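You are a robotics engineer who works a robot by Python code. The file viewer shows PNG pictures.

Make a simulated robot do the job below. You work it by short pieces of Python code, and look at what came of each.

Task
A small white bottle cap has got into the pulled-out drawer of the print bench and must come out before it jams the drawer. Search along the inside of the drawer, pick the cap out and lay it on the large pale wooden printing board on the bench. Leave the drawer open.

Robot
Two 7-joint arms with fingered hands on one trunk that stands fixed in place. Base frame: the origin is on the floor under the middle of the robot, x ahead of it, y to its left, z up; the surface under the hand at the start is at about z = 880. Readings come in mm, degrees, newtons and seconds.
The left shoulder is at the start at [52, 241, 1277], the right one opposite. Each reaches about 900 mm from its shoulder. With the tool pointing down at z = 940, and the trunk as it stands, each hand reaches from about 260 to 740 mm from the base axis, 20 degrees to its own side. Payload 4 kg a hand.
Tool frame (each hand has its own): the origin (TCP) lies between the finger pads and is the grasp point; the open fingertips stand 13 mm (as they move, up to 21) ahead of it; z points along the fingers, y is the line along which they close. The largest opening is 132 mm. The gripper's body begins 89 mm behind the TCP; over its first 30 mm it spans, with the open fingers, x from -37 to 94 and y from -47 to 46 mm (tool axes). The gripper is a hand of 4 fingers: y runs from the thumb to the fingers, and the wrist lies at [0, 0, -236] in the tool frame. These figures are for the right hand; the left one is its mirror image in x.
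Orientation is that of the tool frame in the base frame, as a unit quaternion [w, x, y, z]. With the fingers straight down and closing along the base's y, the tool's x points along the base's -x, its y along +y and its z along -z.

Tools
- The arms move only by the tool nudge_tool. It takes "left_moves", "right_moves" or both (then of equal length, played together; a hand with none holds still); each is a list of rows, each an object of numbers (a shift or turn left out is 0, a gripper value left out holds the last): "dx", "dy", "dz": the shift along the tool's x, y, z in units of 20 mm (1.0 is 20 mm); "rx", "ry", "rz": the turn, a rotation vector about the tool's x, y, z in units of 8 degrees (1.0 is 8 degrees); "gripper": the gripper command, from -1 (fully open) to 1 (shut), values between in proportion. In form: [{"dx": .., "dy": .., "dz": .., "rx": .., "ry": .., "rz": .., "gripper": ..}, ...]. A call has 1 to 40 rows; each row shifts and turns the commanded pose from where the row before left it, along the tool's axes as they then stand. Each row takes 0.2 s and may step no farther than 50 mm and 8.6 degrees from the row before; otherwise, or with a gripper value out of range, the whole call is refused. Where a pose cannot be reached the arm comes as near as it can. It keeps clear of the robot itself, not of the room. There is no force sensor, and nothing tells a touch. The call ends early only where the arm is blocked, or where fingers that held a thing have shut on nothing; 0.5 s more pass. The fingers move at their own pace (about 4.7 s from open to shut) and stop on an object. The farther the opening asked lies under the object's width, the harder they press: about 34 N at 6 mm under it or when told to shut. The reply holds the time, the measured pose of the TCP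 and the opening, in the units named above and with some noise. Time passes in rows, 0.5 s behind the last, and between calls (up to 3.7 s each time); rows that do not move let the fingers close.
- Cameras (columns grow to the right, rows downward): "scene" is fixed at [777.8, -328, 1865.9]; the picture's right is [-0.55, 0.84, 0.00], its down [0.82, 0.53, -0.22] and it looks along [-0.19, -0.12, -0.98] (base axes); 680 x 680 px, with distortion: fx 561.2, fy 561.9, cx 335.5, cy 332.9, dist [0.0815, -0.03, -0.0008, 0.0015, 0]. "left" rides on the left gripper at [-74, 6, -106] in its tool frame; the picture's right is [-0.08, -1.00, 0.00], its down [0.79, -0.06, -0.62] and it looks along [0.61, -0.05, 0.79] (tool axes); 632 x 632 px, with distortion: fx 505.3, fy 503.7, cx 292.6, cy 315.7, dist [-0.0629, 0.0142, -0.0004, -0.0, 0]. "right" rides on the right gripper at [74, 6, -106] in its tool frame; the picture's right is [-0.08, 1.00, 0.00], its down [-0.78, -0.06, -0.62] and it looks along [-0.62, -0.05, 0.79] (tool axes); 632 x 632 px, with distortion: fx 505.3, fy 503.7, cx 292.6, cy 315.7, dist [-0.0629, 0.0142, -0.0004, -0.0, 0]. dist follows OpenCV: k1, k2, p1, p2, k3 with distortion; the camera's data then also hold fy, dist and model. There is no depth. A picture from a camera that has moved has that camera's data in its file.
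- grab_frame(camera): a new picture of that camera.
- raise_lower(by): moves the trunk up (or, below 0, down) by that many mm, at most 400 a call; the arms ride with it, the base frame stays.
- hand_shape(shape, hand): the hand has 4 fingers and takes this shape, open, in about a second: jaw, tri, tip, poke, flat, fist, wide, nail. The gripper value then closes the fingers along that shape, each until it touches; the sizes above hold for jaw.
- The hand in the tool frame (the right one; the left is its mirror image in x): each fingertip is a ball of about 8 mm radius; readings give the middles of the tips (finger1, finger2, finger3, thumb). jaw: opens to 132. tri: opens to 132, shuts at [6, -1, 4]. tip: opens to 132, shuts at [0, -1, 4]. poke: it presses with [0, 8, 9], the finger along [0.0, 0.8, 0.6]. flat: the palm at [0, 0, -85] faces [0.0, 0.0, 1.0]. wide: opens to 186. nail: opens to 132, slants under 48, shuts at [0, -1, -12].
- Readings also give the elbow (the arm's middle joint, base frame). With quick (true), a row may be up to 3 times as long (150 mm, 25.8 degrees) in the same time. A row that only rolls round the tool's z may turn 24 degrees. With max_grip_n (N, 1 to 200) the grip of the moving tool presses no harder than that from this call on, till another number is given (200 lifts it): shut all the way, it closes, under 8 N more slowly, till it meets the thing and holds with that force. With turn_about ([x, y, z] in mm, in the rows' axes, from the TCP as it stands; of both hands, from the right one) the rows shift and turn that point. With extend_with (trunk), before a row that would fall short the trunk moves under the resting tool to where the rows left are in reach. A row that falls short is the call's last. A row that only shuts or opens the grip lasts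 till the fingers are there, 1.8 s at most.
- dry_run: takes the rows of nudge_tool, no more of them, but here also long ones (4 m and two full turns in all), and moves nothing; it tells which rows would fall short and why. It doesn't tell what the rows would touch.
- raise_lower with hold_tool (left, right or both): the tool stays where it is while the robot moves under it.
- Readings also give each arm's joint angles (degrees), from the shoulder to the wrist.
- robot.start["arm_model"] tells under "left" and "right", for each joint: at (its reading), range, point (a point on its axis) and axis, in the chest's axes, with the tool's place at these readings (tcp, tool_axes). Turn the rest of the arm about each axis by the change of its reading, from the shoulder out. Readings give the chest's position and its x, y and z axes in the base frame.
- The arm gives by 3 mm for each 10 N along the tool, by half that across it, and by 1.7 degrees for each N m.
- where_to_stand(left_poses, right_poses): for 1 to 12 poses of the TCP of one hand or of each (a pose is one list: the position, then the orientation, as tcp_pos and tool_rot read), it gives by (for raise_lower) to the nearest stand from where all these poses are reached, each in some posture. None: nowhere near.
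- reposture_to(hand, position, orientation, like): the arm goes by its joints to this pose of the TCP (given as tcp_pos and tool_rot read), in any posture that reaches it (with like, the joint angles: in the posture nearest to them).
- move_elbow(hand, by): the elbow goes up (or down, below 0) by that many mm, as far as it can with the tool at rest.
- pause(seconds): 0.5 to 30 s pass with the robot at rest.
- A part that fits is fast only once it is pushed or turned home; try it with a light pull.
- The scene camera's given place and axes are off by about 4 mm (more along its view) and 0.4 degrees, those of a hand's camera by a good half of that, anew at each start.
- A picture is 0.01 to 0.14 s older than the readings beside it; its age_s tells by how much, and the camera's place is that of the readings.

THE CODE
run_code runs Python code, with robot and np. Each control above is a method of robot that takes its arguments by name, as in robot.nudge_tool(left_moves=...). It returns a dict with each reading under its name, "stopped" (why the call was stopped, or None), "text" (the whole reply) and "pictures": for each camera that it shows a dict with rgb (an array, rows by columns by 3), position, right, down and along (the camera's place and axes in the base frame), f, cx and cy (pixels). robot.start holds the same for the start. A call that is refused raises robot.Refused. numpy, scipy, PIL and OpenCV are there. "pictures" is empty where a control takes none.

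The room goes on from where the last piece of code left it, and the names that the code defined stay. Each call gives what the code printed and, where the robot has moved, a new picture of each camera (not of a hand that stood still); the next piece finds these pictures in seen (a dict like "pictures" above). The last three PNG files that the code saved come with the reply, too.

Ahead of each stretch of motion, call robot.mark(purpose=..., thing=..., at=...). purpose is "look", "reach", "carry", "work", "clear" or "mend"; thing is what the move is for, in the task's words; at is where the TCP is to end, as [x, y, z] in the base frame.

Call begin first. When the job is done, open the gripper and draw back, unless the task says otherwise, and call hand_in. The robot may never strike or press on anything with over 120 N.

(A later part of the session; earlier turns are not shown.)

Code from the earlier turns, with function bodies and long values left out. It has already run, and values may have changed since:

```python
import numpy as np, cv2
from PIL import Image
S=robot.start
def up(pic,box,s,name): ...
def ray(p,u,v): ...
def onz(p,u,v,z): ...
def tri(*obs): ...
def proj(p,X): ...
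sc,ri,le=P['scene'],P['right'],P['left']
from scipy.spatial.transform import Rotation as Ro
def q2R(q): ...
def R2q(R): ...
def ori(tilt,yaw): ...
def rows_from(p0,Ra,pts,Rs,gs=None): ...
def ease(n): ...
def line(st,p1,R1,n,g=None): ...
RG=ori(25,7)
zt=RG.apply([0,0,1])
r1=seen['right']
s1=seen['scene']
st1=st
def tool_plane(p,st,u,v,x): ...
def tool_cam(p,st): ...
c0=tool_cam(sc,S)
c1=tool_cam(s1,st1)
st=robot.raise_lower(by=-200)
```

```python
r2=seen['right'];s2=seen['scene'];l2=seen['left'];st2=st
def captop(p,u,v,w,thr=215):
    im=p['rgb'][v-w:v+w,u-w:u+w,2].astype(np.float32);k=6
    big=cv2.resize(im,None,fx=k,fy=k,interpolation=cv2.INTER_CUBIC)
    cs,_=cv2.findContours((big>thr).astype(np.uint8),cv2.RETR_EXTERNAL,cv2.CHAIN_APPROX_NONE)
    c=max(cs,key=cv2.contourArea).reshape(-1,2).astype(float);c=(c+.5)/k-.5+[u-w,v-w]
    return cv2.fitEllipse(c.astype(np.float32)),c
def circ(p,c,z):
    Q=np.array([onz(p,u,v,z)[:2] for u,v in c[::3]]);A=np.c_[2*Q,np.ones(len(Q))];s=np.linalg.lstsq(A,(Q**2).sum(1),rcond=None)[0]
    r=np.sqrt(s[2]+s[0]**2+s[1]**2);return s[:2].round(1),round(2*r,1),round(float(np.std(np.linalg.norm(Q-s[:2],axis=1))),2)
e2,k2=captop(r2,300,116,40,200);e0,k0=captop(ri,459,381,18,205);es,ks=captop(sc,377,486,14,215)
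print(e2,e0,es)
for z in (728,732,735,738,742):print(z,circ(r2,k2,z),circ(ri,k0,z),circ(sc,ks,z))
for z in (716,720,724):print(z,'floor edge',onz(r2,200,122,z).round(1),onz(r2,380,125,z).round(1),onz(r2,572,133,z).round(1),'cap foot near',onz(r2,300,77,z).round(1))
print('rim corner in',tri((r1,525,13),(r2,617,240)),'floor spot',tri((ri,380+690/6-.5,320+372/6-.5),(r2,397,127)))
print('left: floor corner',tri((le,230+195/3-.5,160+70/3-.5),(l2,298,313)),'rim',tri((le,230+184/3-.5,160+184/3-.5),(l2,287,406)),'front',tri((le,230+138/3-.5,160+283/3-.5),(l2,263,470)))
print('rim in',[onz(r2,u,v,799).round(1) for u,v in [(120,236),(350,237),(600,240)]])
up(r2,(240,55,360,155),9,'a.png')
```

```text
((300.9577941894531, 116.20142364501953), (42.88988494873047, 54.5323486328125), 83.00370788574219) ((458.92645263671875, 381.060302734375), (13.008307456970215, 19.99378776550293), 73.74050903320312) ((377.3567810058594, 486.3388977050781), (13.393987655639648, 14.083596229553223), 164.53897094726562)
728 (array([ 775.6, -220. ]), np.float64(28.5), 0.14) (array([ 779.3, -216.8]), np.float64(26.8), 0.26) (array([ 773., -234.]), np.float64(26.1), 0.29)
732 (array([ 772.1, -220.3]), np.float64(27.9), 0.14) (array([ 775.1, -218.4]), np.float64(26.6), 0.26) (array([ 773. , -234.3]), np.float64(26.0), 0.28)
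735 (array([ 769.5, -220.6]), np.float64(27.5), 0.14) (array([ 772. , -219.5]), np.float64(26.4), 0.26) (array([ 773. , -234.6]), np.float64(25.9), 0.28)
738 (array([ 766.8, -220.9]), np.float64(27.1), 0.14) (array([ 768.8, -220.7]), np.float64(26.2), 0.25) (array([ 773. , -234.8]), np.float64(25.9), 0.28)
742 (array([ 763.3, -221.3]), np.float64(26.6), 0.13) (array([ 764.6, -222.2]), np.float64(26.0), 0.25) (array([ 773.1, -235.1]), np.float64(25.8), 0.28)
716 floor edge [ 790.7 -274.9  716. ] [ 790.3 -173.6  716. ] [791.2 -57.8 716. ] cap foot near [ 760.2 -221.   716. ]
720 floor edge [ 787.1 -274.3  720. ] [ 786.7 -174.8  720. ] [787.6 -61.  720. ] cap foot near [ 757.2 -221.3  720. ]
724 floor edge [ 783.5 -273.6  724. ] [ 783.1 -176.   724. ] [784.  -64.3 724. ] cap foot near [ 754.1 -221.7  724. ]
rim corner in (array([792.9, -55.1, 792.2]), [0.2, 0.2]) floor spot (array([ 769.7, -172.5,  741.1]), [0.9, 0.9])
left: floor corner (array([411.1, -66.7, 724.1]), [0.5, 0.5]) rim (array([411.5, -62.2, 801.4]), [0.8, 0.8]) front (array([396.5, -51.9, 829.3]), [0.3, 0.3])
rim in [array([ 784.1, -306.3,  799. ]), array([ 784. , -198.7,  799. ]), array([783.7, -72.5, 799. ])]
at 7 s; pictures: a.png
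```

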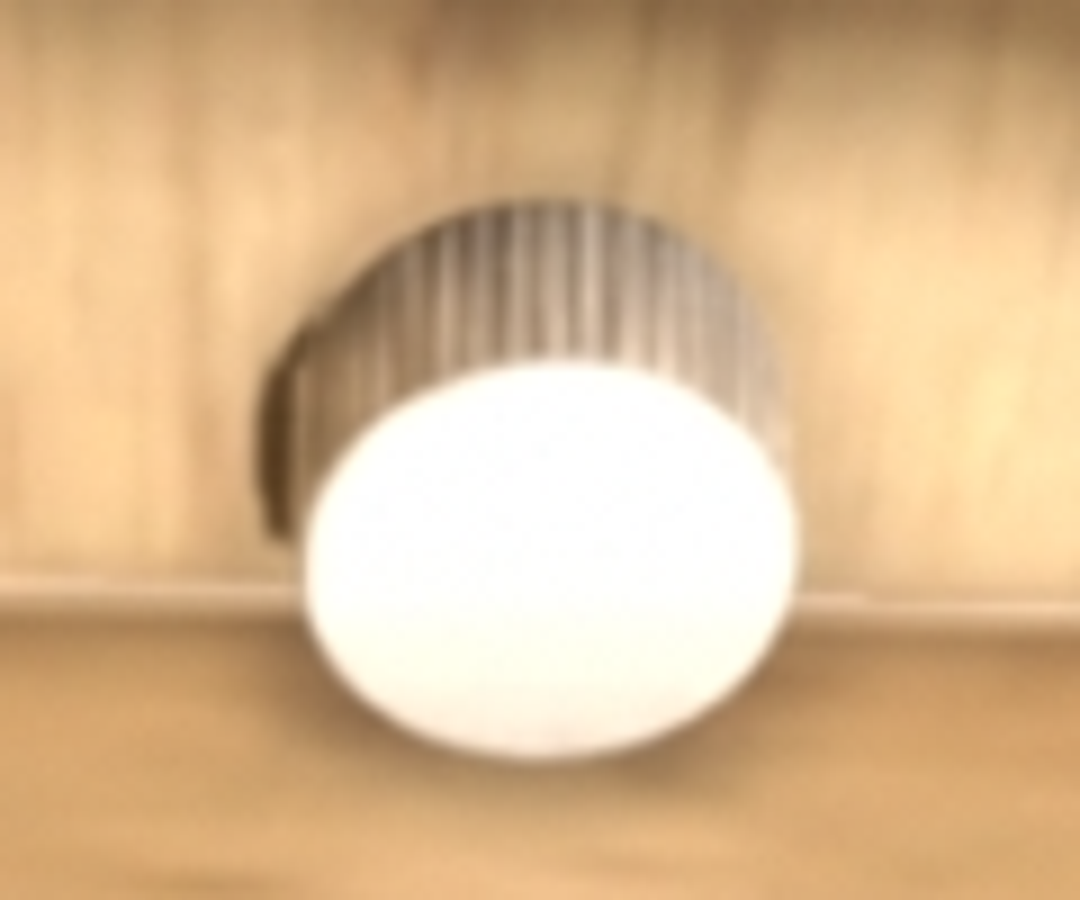

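```python
mid=np.array([0.2,-1.1,4.5])
G=np.array([770.3,-220.5,730])-RG.apply(mid)
rows=line(st,G-zt*40,RG,8,g=0.33)
d=robot.dry_run(right_moves=rows);print(d['text'])
if 'every row is in reach' in d['text']:
    robot.mark(purpose='reach',thing='white bottle cap',at=[float(v) for v in G])
    st=robot.nudge_tool(right_moves=rows);print(st['text']);print(G-zt*40)
```

```text
every row is in reach
right fingertips at the last pose, as now bent (base frame): [[714.0, -123.0, 770.0], [749.0, -187.0, 765.0], [755.0, -118.0, 789.0], [757.0, -255.0, 765.0]]
t: 8.9
left_tcp_pos: [528.4, -52.5, 862.2]
left_tool_rot: [0.0, -0.001, 1.0, -0.001]
left_grip_width: 131.8
left_shape: jaw
left_fingertips: [[-23.1, 73.9, 5.1], [-0.1, 73.6, 4.7], [22.8, 73.9, 5.0], [0.3, -76.5, 4.5]]
left_joint angles: [127.9, 7.6, 78.5, 97.6, 103.9, 78.9, -2.9]
left_elbow: [485.1, 256.2, 1153.0]
right_tcp_pos: [750.9, -221.7, 769.1]
right_tool_rot: [0.217, -0.059, 0.974, 0.013]
right_grip_width: 43.4
right_shape: tip
right_fingertips: [[24.1, 101.9, -12.2], [-0.8, 30.6, 4.8], [-23.6, 101.3, -12.0], [-0.1, -32.1, 3.4]]
right_joint angles: [145.5, -8.9, -8.3, 90.0, -120.5, 14.3, 32.8]
right_elbow: [450.0, -191.1, 1229.7]
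right joints allow a turn about the tool's z of: [60.0, -240.0]
trunk travel left (down, up): [-88.0, 263.0]
chest position: [131.3, 0.0, 1076.3]
chest axes: [[0.9221, 0.0, -0.3869], [0.0, 1.0, 0.0001], [0.3869, -0.0001, 0.9221]]
[ 751.67952243 -221.67804635  770.41522018]
at 9 s; pictures: scene, right
```

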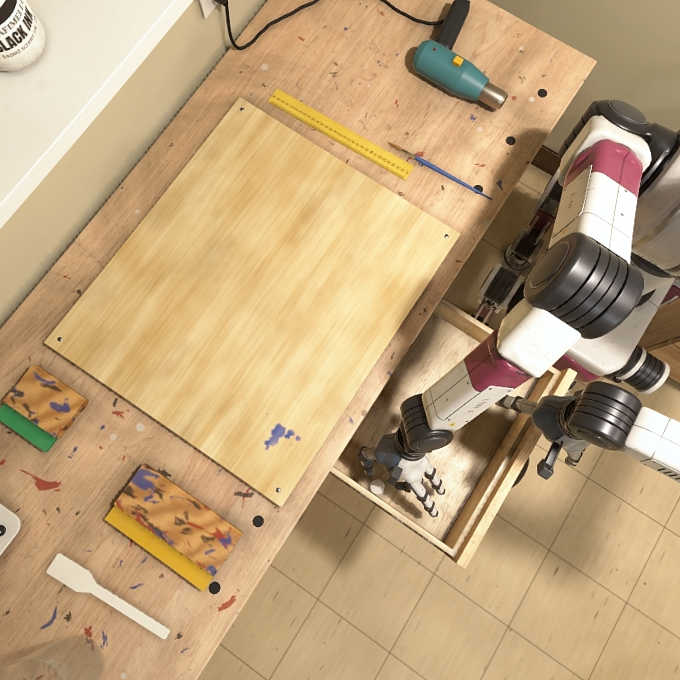

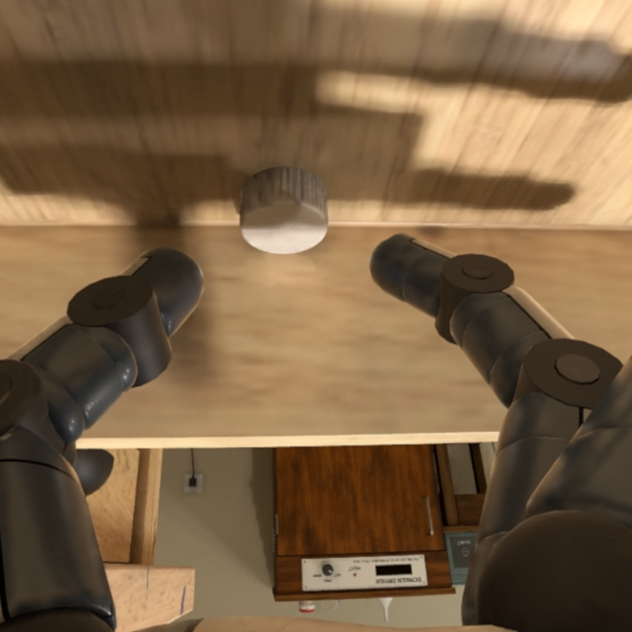

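```python
r3=seen['right'];s3=seen['scene'];st3=st
print(tool_cam(r3,st3)['position'],tool_cam(r2,st2)['position'],tool_cam(r1,st1)['position'])
def overlay(p,box,k,curves,name):
    im=cv2.resize(p['rgb'][box[1]:box[3],box[0]:box[2]],None,fx=k,fy=k,interpolation=cv2.INTER_CUBIC).copy()
    for C,col in curves:
        for u,v in proj(p,C): cv2.circle(im,(int((u-box[0]+.5)*k),int((v-box[1]+.5)*k)),2,col,-1)
    Image.fromarray(im).save(name)
def ring(c,z,r):
    a=np.linspace(0,2*np.pi,48);return np.c_[c[0]+r*np.cos(a),c[1]+r*np.sin(a),np.full(48,z)]
overlay(r3,(220,150,350,270),8,[(ring((770.3,-220.5),734,13.8),(255,0,0)),(ring((770.3,-220.5),721,13.8),(0,255,0))],'a.png')
up(r3,(120,215,460,335),4,'b.png')
for z in (728,731,734,737):print(z,'far top',onz(r3,285,253.5,z).round(1),onz(r2,300,138.5,z).round(1))
for z in (714,717,720,723):print(z,'foot',onz(r3,284,166,z).round(1),onz(r2,300,76.5,z).round(1),'edge',onz(r3,350,226,z).round(1),onz(r2,340,124,z).round(1))
for z in (790,793,796,799):print(z,'rim',onz(r3,300,435,z).round(1),onz(r2,350,237,z).round(1))
```

```text
[  73.68425779    7.00524917 -105.89549867] [  74.83152987    7.31930909 -106.19467902] [  73.91722596    6.65477257 -107.72041454]
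728 far top [ 795.8 -219.9  728. ] [ 790.4 -219.5  728. ]
731 far top [ 791.4 -220.1  731. ] [ 787.5 -219.8  731. ]
734 far top [ 786.9 -220.4  734. ] [ 784.7 -220.1  734. ]
737 far top [ 782.5 -220.6  737. ] [ 781.9 -220.4  737. ]
714 foot [ 764.9 -221.   714. ] [ 761.5 -220.9  714. ] edge [ 797.4 -194.1  714. ] [ 792.1 -196.1  714. ]
717 foot [ 761.7 -221.2  717. ] [ 759.2 -221.1  717. ] edge [ 793.4 -194.9  717. ] [ 789.4 -196.7  717. ]
720 foot [ 758.6 -221.3  720. ] [ 756.9 -221.4  720. ] edge [ 789.5 -195.8  720. ] [ 786.7 -197.3  720. ]
723 foot [ 755.4 -221.5  723. ] [ 754.6 -221.6  723. ] edge [ 785.5 -196.6  723. ] [ 784.1 -197.9  723. ]
790 rim [ 820.6 -215.2  790. ] [ 796.3 -196.   790. ]
793 rim [ 808.2 -216.1  793. ] [ 792.2 -196.9  793. ]
796 rim [ 795.7 -217.   796. ] [ 788.1 -197.8  796. ]
799 rim [ 783.2 -217.9  799. ] [ 784.  -198.7  799. ]
at 9 s; pictures: a.png, b.png
```

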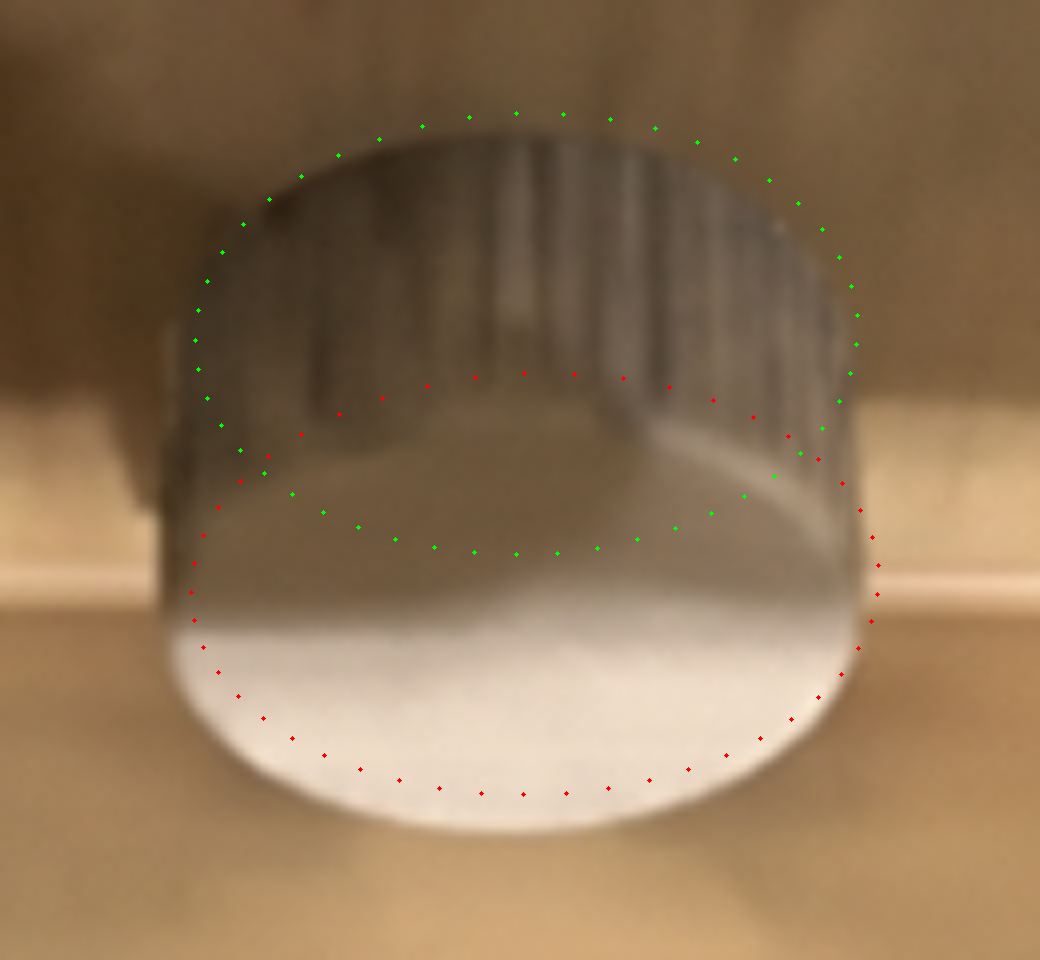

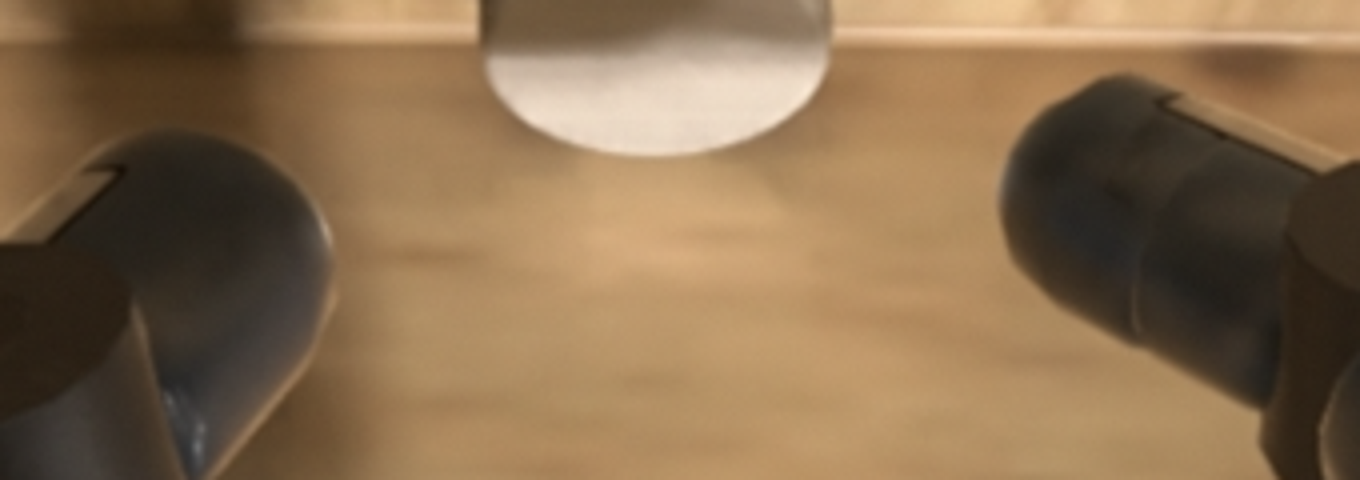

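```python
mid=np.array([-0.2,-1.0,4.2])
G=np.array([768.6,-221,732.6])-RG.apply(mid)
robot.mark(purpose='reach',thing='white bottle cap',at=[float(v) for v in G])
st=robot.nudge_tool(right_moves=line(st,G,RG,6));print(st['text']);print(G)
```

```text
t: 10.6
left_tcp_pos: [528.3, -52.4, 862.1]
left_tool_rot: [0.0, -0.001, 1.0, -0.001]
left_grip_width: 131.8
left_shape: jaw
left_fingertips: [[-23.1, 73.9, 5.1], [-0.1, 73.6, 4.7], [22.8, 73.9, 5.0], [0.3, -76.5, 4.5]]
left_joint angles: [128.0, 7.6, 78.5, 97.6, 104.0, 78.9, -2.9]
left_elbow: [485.1, 256.2, 1153.0]
right_tcp_pos: [767.5, -218.9, 737.2]
right_tool_rot: [0.216, -0.063, 0.974, 0.014]
right_grip_width: 43.4
right_shape: tip
right_fingertips: [[24.1, 101.9, -12.2], [-0.8, 30.6, 4.8], [-23.6, 101.3, -12.0], [-0.1, -32.1, 3.4]]
right_joint angles: [139.6, -8.2, -8.4, 84.0, -122.3, 14.0, 34.3]
right_elbow: [465.1, -196.7, 1194.8]
right joints allow a turn about the tool's z of: [70.0, -240.0]
trunk travel left (down, up): [-88.0, 263.0]
chest position: [131.3, 0.1, 1076.2]
chest axes: [[0.922, 0.0, -0.3872], [0.0, 1.0, 0.0], [0.3872, 0.0, 0.922]]
[ 766.53645405 -220.24586176  736.32196905]
at 11 s; pictures: scene, right
```

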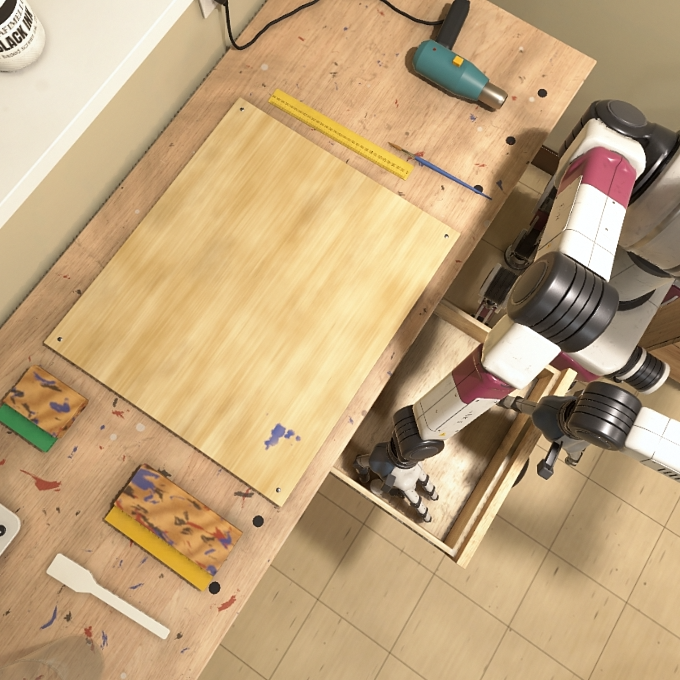

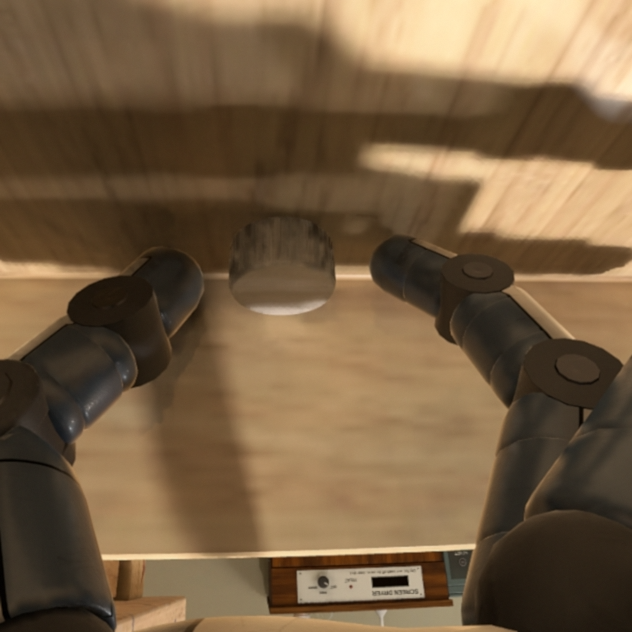

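```python
r4=seen['right'];st4=st
def fix(p,st):
    q=dict(p);q['position']=np.array(st['right_tcp_pos'])+q2R(st['right_tool_rot']).apply([74.1,6.6,-106.2]);q['position']=(q['position']+p['position'])/2;return q
a,b,c=fix(r2,st2),fix(r3,st3),fix(r4,st4)
for z in (733,735,737,739):print(z,'far top',onz(c,283,315.5,z).round(1),onz(b,285,253.5,z).round(1),onz(a,300,138.5,z).round(1))
for z in (719,721,723,725):print(z,'foot',onz(c,282,214,z).round(1),onz(b,284,166,z).round(1),onz(a,300,76.5,z).round(1),'edge',onz(c,350,279,z)[0].round(1),onz(b,350,226,z)[0].round(1),onz(a,340,124,z)[0].round(1))
R=q2R(st['right_tool_rot']);T=np.array(st['right_tcp_pos'])+R.apply(st['right_fingertips']);print(T.round(1))
overlay(c,(130,190,440,340),4,[(ring((768.6,-221),736.5,14),(255,0,0)),(ring((768.6,-221),723,14),(0,255,0)),(np.linspace(T[1],T[3],20),(0,255,255))],'a.png')
```

```text
733 far top [ 789.4 -220.5  733. ] [ 788.3 -220.5  733. ] [ 786.2 -220.3  733. ]
735 far top [ 785.5 -220.7  735. ] [ 785.3 -220.7  735. ] [ 784.3 -220.5  735. ]
737 far top [ 781.6 -220.9  737. ] [ 782.3 -220.8  737. ] [ 782.4 -220.7  737. ]
739 far top [ 777.7 -221.1  739. ] [ 779.4 -221.   739. ] [ 780.5 -220.9  739. ]
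719 foot [ 759.  -221.7  719. ] [ 759.4 -221.5  719. ] [ 758.1 -221.6  719. ] edge 791.4 790.6 788.1
721 foot [ 756.5 -221.8  721. ] [ 757.3 -221.6  721. ] [ 756.6 -221.7  721. ] edge 788.1 788.0 786.4
723 foot [ 754. -222.  723.] [ 755.2 -221.7  723. ] [ 755.1 -221.9  723. ] edge 784.8 785.3 784.6
725 foot [ 751.5 -222.1  725. ] [ 753.1 -221.9  725. ] [ 753.6 -222.1  725. ] edge 781.5 782.7 782.8
[[ 727.6 -121.3  738.1]
 [ 766.3 -188.2  733.2]
 [ 770.6 -116.3  758.1]
 [ 773.2 -250.5  734.2]]
at 11 s; pictures: a.png
```

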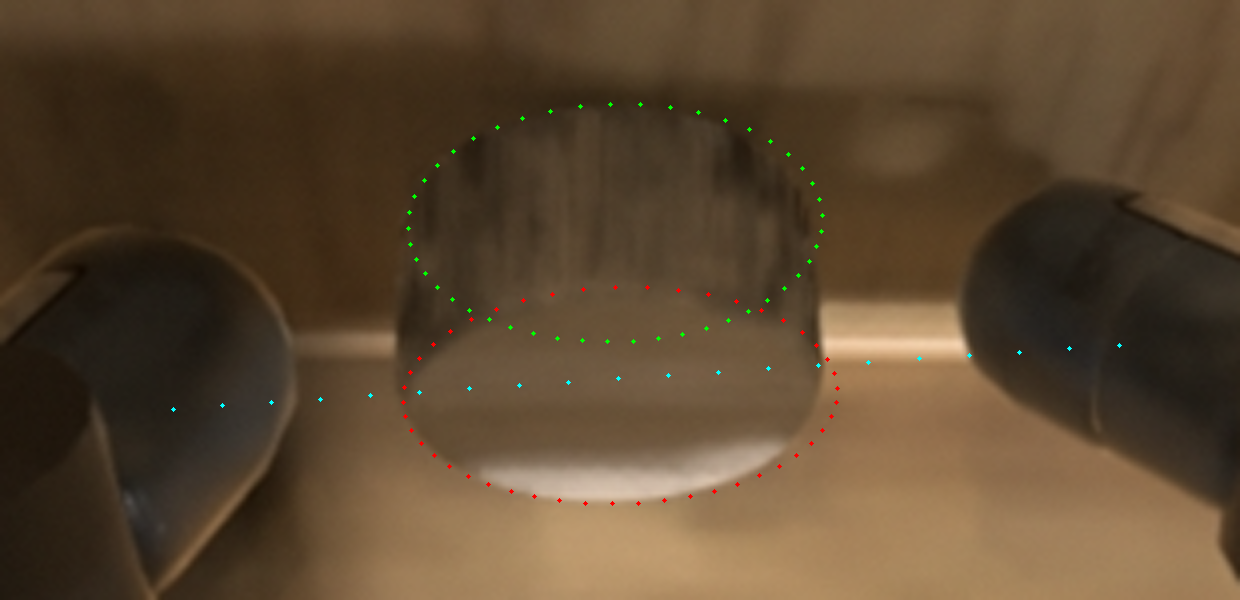

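```python
d=R.inv().apply([0,-1.6,-1.0])/20
robot.mark(purpose='reach',thing='white bottle cap',at=[767.5,-220.5,736.2])
st=robot.nudge_tool(right_moves=[dict(dx=float(d[0]),dy=float(d[1]),dz=float(d[2]),gripper=1),dict(gripper=1)],max_grip_n=10);print(st['text'])
```

```text
t: 11.4
left_tcp_pos: [528.0, -52.5, 862.0]
left_tool_rot: [0.0, -0.001, 1.0, -0.001]
left_grip_width: 131.8
left_shape: jaw
left_fingertips: [[-23.1, 73.9, 5.1], [-0.1, 73.6, 4.7], [22.8, 73.9, 5.0], [0.3, -76.5, 4.5]]
left_joint angles: [127.9, 7.6, 78.5, 97.6, 103.9, 78.9, -2.9]
left_elbow: [483.5, 257.0, 1152.2]
right_tcp_pos: [767.1, -220.1, 736.7]
right_tool_rot: [0.217, -0.064, 0.974, 0.013]
right_grip_width: 27.2
right_shape: tip
right_fingertips: [[24.1, 101.9, -12.2], [-0.2, 20.8, 4.3], [-23.6, 101.3, -12.0], [0.2, -24.6, 3.9]]
right_joint angles: [139.5, -8.0, -8.3, 84.0, -122.2, 13.7, 34.0]
right_elbow: [469.0, -196.9, 1195.1]
right joints allow a turn about the tool's z of: [70.0, -240.0]
trunk travel left (down, up): [-88.0, 263.0]
chest position: [130.9, 0.1, 1076.3]
chest axes: [[0.9222, 0.0, -0.3867], [0.0, 1.0, 0.0], [0.3867, 0.0, 0.9222]]
at 11 s; pictures: scene, right
```

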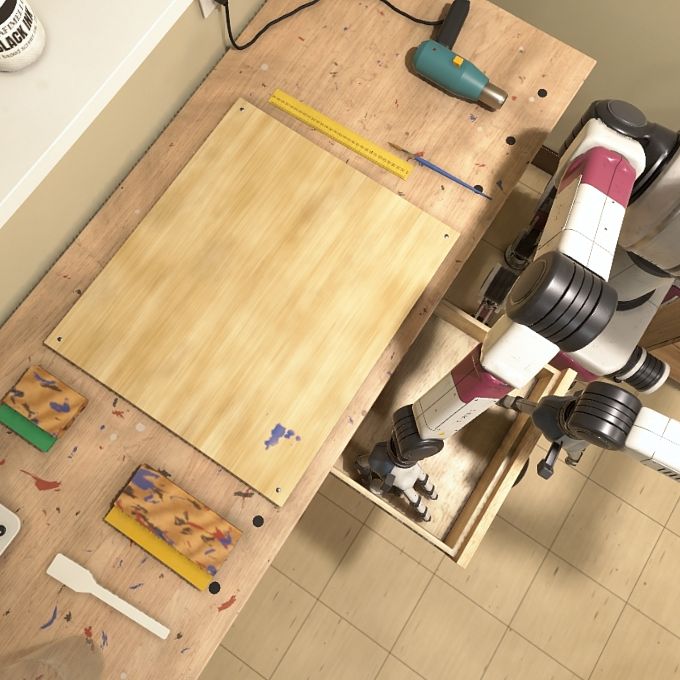

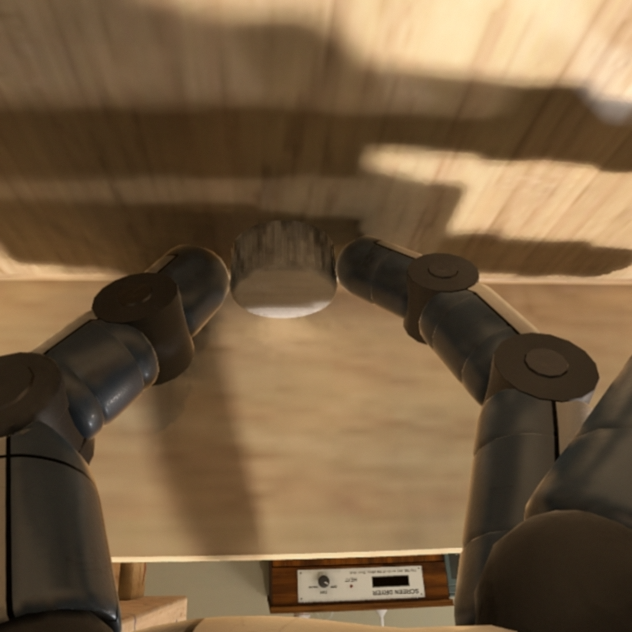

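```python
r5=seen['right'];st5=st
from scipy.interpolate import BSpline
def curve(ctrl,n):
    ctrl=np.array(ctrl,float);m=len(ctrl);k=min(2,m-1)
    t=np.r_[[0]*k,np.linspace(0,1,m-k+1),[1]*k];Q=BSpline(t,ctrl,k)(np.linspace(0,1,600))
    L=np.r_[0,np.cumsum(np.linalg.norm(np.diff(Q,axis=0),axis=1))]
    w=np.minimum(np.minimum(np.arange(1,n+1)/4,np.arange(n,0,-1)/3),1);s=np.cumsum(w)/w.sum()
    return np.stack([np.interp(s*L[-1],L,Q[:,i]) for i in range(3)],1)
p0=np.array(st['right_tcp_pos']);R=q2R(st['right_tool_rot'])
pts=curve([p0,[735,-218,815],[735,-218,965],[735,-420,965],[735,-490,940]],20)
print(pts.round())
rows=rows_from(p0,R,pts,[R]*len(pts))
print(robot.dry_run(right_moves=rows+rows_from(pts[-1],R,[[735,-490,906]],[R])+rows_from([735,-490,906],R,[[690,-490,1010]],[R]))['text'])
```

```text
[[ 765. -220.  743.]
 [ 760. -220.  756.]
 [ 753. -219.  775.]
 [ 746. -219.  801.]
 [ 740. -218.  828.]
 [ 737. -218.  854.]
 [ 735. -218.  882.]
 [ 735. -220.  909.]
 [ 735. -230.  933.]
 [ 735. -251.  951.]
 [ 735. -276.  961.]
 [ 735. -303.  964.]
 [ 735. -330.  965.]
 [ 735. -357.  964.]
 [ 735. -384.  962.]
 [ 735. -411.  959.]
 [ 735. -438.  954.]
 [ 735. -464.  948.]
 [ 735. -481.  943.]
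 [ 735. -490.  940.]]
every row is in reach
right fingertips at the last pose, as now bent (base frame): [[651.0, -393.0, 1009.0], [689.0, -470.0, 1003.0], [693.0, -388.0, 1029.0], [694.0, -515.0, 1004.0]]
at 11 s; pictures: scene
```

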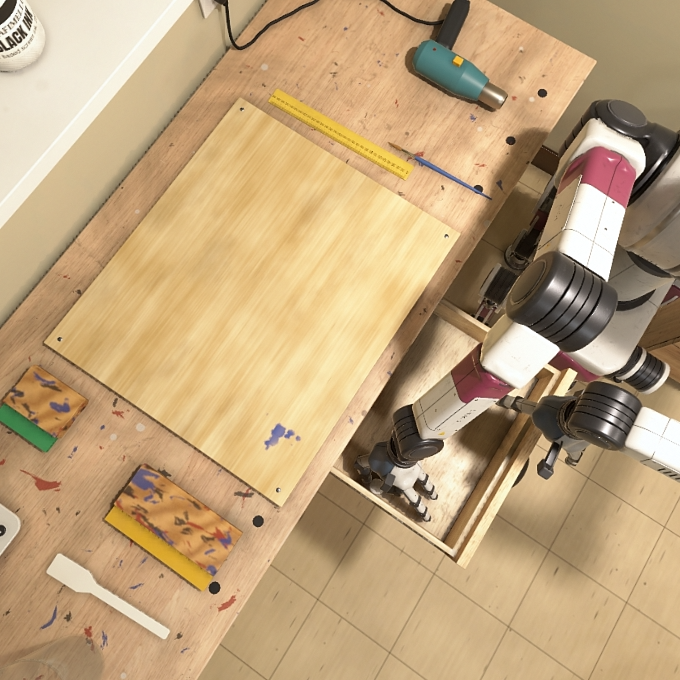

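```python
robot.mark(purpose='carry',thing='white bottle cap',at=[735.,-490.,908.])
st=robot.nudge_tool(right_moves=rows);print(st['stopped'],st['text'])
```

```text
None t: 15.9
left_tcp_pos: [528.2, -52.4, 862.2]
left_tool_rot: [0.0, -0.001, 1.0, -0.001]
left_grip_width: 131.8
left_shape: jaw
left_fingertips: [[-23.1, 73.9, 5.1], [-0.1, 73.6, 4.7], [22.8, 73.9, 5.0], [0.3, -76.5, 4.5]]
left_joint angles: [127.9, 7.6, 78.5, 97.6, 103.9, 78.9, -2.9]
left_elbow: [484.9, 256.9, 1152.5]
right_tcp_pos: [734.6, -492.2, 936.9]
right_tool_rot: [0.216, -0.06, 0.974, 0.014]
right_grip_width: 25.1
right_shape: tip
right_fingertips: [[23.2, 84.1, -0.4], [-0.5, 19.5, 4.4], [-23.6, 84.3, 0.3], [-0.5, -23.1, 2.7]]
right_joint angles: [156.3, 10.7, -33.5, 75.7, -134.6, 46.6, 26.5]
right_elbow: [409.7, -319.7, 1278.4]
right joints allow a turn about the tool's z of: [150.0, -210.0]
trunk travel left (down, up): [-88.0, 263.0]
chest position: [131.0, 0.2, 1076.4]
chest axes: [[0.9223, -0.0001, -0.3865], [0.0, 1.0, -0.0002], [0.3865, 0.0001, 0.9223]]
at 16 s; pictures: scene, right
```

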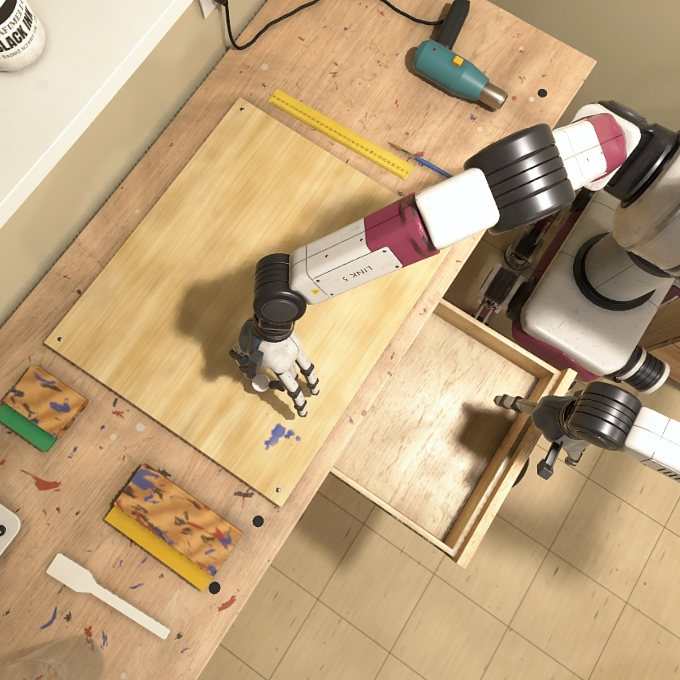

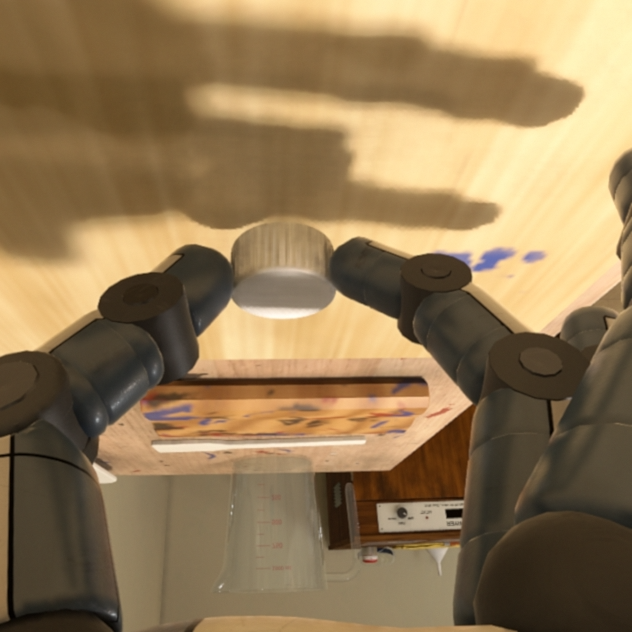

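```python
r6=fix(seen['right'],st);st6=st
print('ink dot',tri((ri,343,496),(r6,534,257)))
for z in (888,890,892,894,896):print(z,'far edge',onz(r6,300,359,z).round(1),onz(fix(r1,st1),50,208,z).round(1),onz(ri,280,543.5,z).round(1))
R=q2R(st['right_tool_rot'])
RP=Ro.from_euler('x',4,degrees=True)*Ro.from_euler('y',2,degrees=True)*R
R5=q2R(st5['right_tool_rot'])
foot=R5.inv().apply(ring((769,-221.3),722.5,14)-np.array(st5['right_tcp_pos']))
for Q in (R,RP):print('cap low',Q.apply(foot)[:,2].min().round(1),'tips low',(Q.apply(st['right_fingertips'])[:,2]-8.5).round(1))
up(ri,(290,480,390,560),10,'a.png');up(r6,(380,220,580,400),5,'b.png')
```

```text
ink dot (array([ 784.6, -390.3,  893.7]), [0.1, 0.1])
888 far edge [ 903.1 -476.3  888. ] [ 897.1 -402.3  888. ] [ 899.7 -474.   888. ]
890 far edge [ 898.2 -476.7  890. ] [ 894.7 -401.   890. ] [ 895.9 -473.6  890. ]
892 far edge [ 893.3 -477.2  892. ] [ 892.2 -399.7  892. ] [ 892.1 -473.2  892. ]
894 far edge [ 888.3 -477.6  894. ] [ 889.8 -398.4  894. ] [ 888.2 -472.8  894. ]
896 far edge [ 883.4 -478.   896. ] [ 887.4 -397.1  896. ] [ 884.4 -472.4  896. ]
cap low -14.3 tips low [-17.8 -12.2   1.3 -10.8]
cap low -15.5 tips low [-11.1 -10.9   6.9 -12.5]
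at 16 s; pictures: a.png, b.png
```

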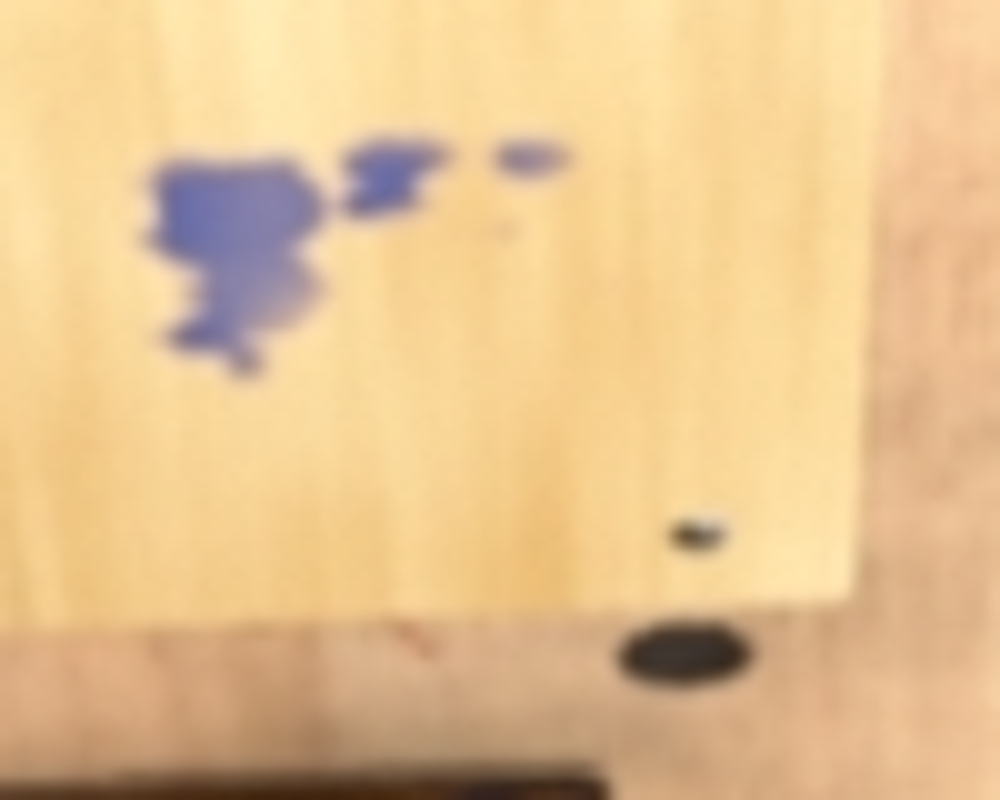

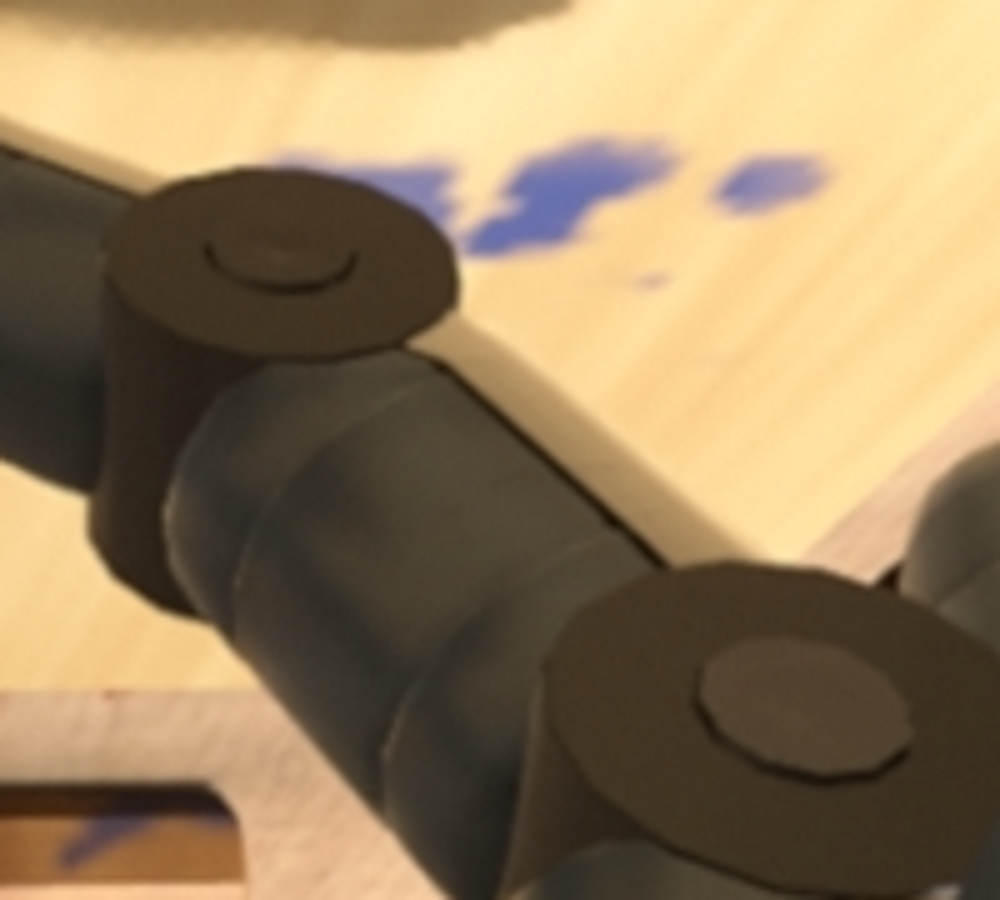

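```python
RP=Ro.from_euler('x',3.5,degrees=True)*Ro.from_euler('y',1.5,degrees=True)*R
robot.mark(purpose='carry',thing='white bottle cap',at=[735.,-492.,908.])
st=robot.nudge_tool(right_moves=line(st,[734.6,-492.2,908.0],RP,6));print(st['stopped'],st['text'])
```

```text
None t: 17.5
left_tcp_pos: [528.0, -52.3, 861.9]
left_tool_rot: [0.0, -0.001, 1.0, -0.001]
left_grip_width: 131.8
left_shape: jaw
left_fingertips: [[-23.1, 73.9, 5.1], [-0.1, 73.6, 4.7], [22.8, 73.9, 5.0], [0.3, -76.5, 4.5]]
left_joint angles: [127.8, 7.6, 78.4, 97.5, 103.9, 78.8, -2.9]
left_elbow: [484.2, 258.7, 1151.8]
right_tcp_pos: [734.1, -489.7, 911.4]
right_tool_rot: [0.205, -0.054, 0.976, 0.042]
right_grip_width: 25.8
right_shape: tip
right_fingertips: [[22.8, 83.3, 0.8], [-0.5, 19.5, 4.4], [-23.5, 82.8, 1.1], [-0.2, -21.5, 3.3]]
right_joint angles: [153.0, 12.9, -32.5, 73.3, -133.6, 48.5, 26.5]
right_elbow: [417.5, -336.3, 1263.3]
right joints allow a turn about the tool's z of: [150.0, -210.0]
trunk travel left (down, up): [-88.0, 263.0]
chest position: [130.0, 0.4, 1075.8]
chest axes: [[0.9226, -0.0001, -0.3858], [0.0, 1.0, -0.0002], [0.3858, 0.0002, 0.9226]]
at 17 s; pictures: scene, right
```

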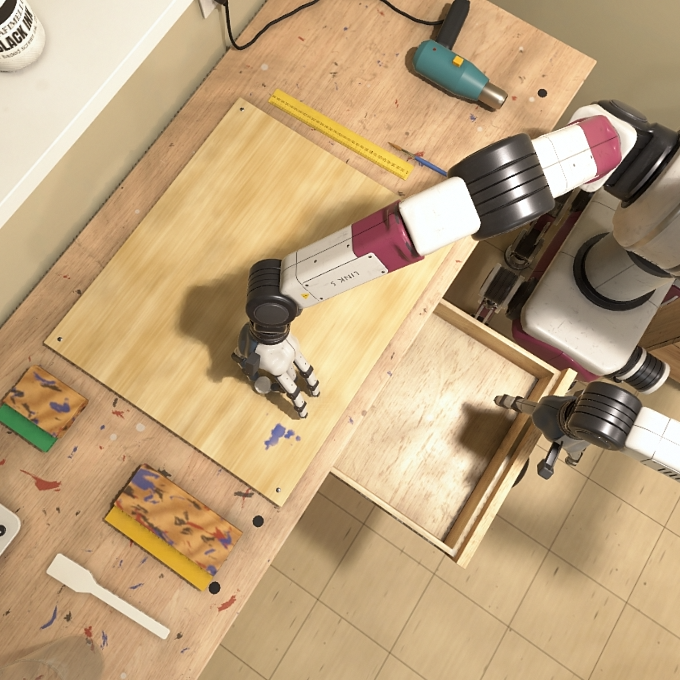

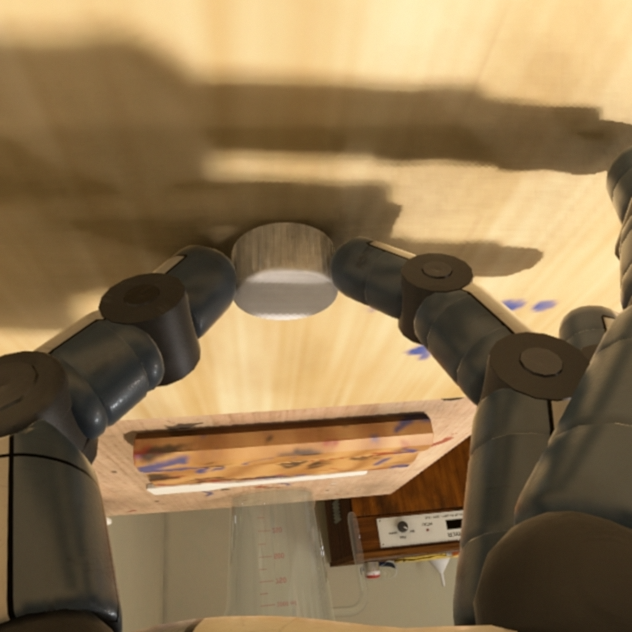

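```python
r7=fix(seen['right'],st);st7=st
print('ink dot',tri((ri,343,496),(r7,544,305)),tri((r6,534,257),(r7,544,305)))
for z in (890,892,894,896):print(z,'far edge',onz(r7,300,408,z).round(1),onz(r6,300,359,z).round(1),onz(fix(r1,st1),50,208,z).round(1))
print('cap low',st['right_tcp_pos'][2]+q2R(st['right_tool_rot']).apply(foot)[:,2].min())
up(r7,(150,180,420,340),4,'a.png')
```

```text
ink dot (array([ 782.4, -390.4,  895. ]), [0.2, 0.2]) (array([ 780.3, -392.5,  896.2]), [0.6, 0.6])
890 far edge [ 899.2 -475.3  890. ] [ 898.2 -476.7  890. ] [ 894.7 -401.   890. ]
892 far edge [ 893.  -475.9  892. ] [ 893.3 -477.2  892. ] [ 892.2 -399.7  892. ]
894 far edge [ 886.7 -476.5  894. ] [ 888.3 -477.6  894. ] [ 889.8 -398.4  894. ]
896 far edge [ 880.5 -477.1  896. ] [ 883.4 -478.   896. ] [ 887.4 -397.1  896. ]
cap low 896.1884534882865
at 17 s; pictures: a.png
```

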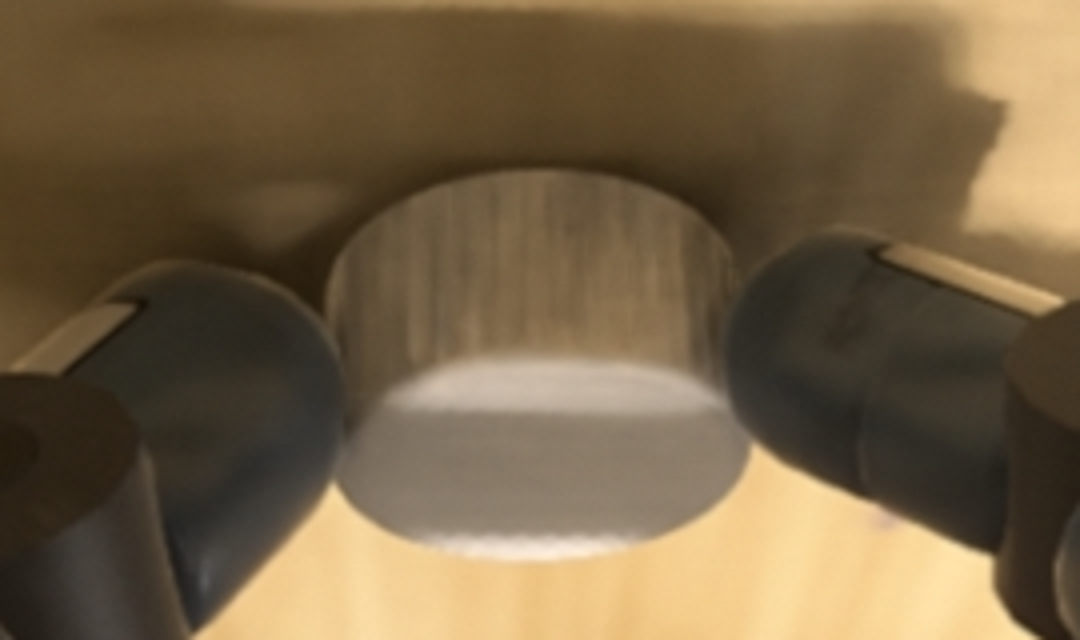

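```python
R=q2R(st['right_tool_rot']);d=R.inv().apply([0,0,-1.2])/20
st=robot.nudge_tool(right_moves=[dict(dx=float(d[0]),dy=float(d[1]),dz=float(d[2]))]);print(st['right_tcp_pos'])
robot.mark(purpose='clear',thing='white bottle cap',at=[690.,-490.,1010.])
rows=line(st,[690,-490,1010],q2R(st['right_tool_rot']),8)
for i,r in enumerate(rows): r['gripper']=0.24 if i<1 else -1
st=robot.nudge_tool(right_moves=[dict(gripper=0.24)]+rows);print(st['stopped'],st['text'])
```

```text
[734.3, -490.1, 911.1]
None t: 21.0
left_tcp_pos: [529.4, -52.9, 862.4]
left_tool_rot: [0.0, -0.001, 1.0, -0.001]
left_grip_width: 131.8
left_shape: jaw
left_fingertips: [[-23.1, 73.9, 5.1], [-0.1, 73.6, 4.7], [22.8, 73.9, 5.0], [0.3, -76.5, 4.5]]
left_joint angles: [128.1, 7.6, 78.5, 97.6, 104.0, 78.9, -2.8]
left_elbow: [484.2, 258.7, 1151.8]
right_tcp_pos: [690.9, -491.6, 1005.0]
right_tool_rot: [0.203, -0.054, 0.977, 0.045]
right_grip_width: 131.1
right_shape: tip
right_fingertips: [[23.1, 102.9, -11.8], [0.4, 74.6, 4.2], [-23.0, 102.2, -11.1], [-0.6, -75.8, 3.0]]
right_joint angles: [160.7, 4.2, -47.0, 78.8, -126.1, 62.2, 22.4]
right_elbow: [392.9, -289.9, 1304.7]
right joints allow a turn about the tool's z of: [150.0, -210.0]
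trunk travel left (down, up): [-88.0, 263.0]
chest position: [131.1, 0.4, 1076.1]
chest axes: [[0.9211, 0.0, -0.3894], [0.0, 1.0, 0.0], [0.3894, 0.0, 0.9211]]
at 21 s; pictures: scene, right
```

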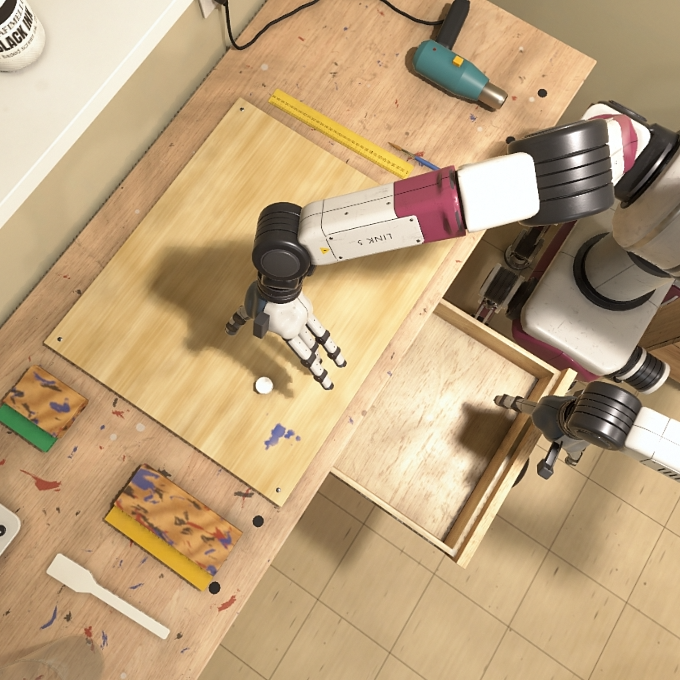

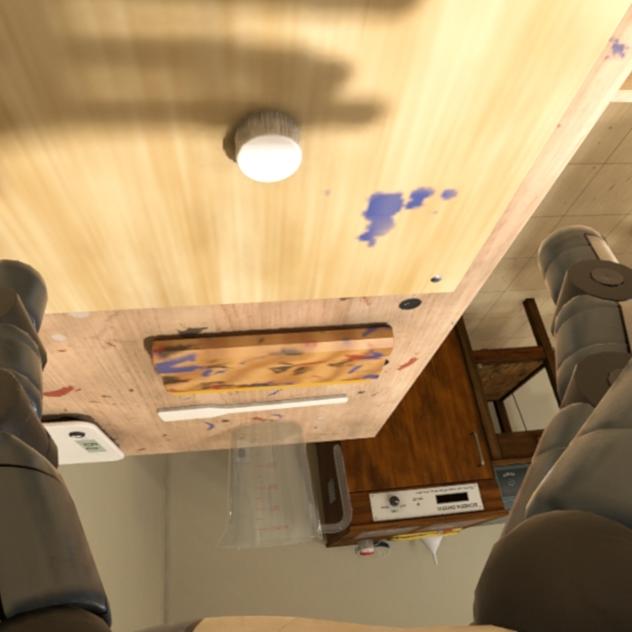

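Request:
hand_in()

```text
Handed in.
```

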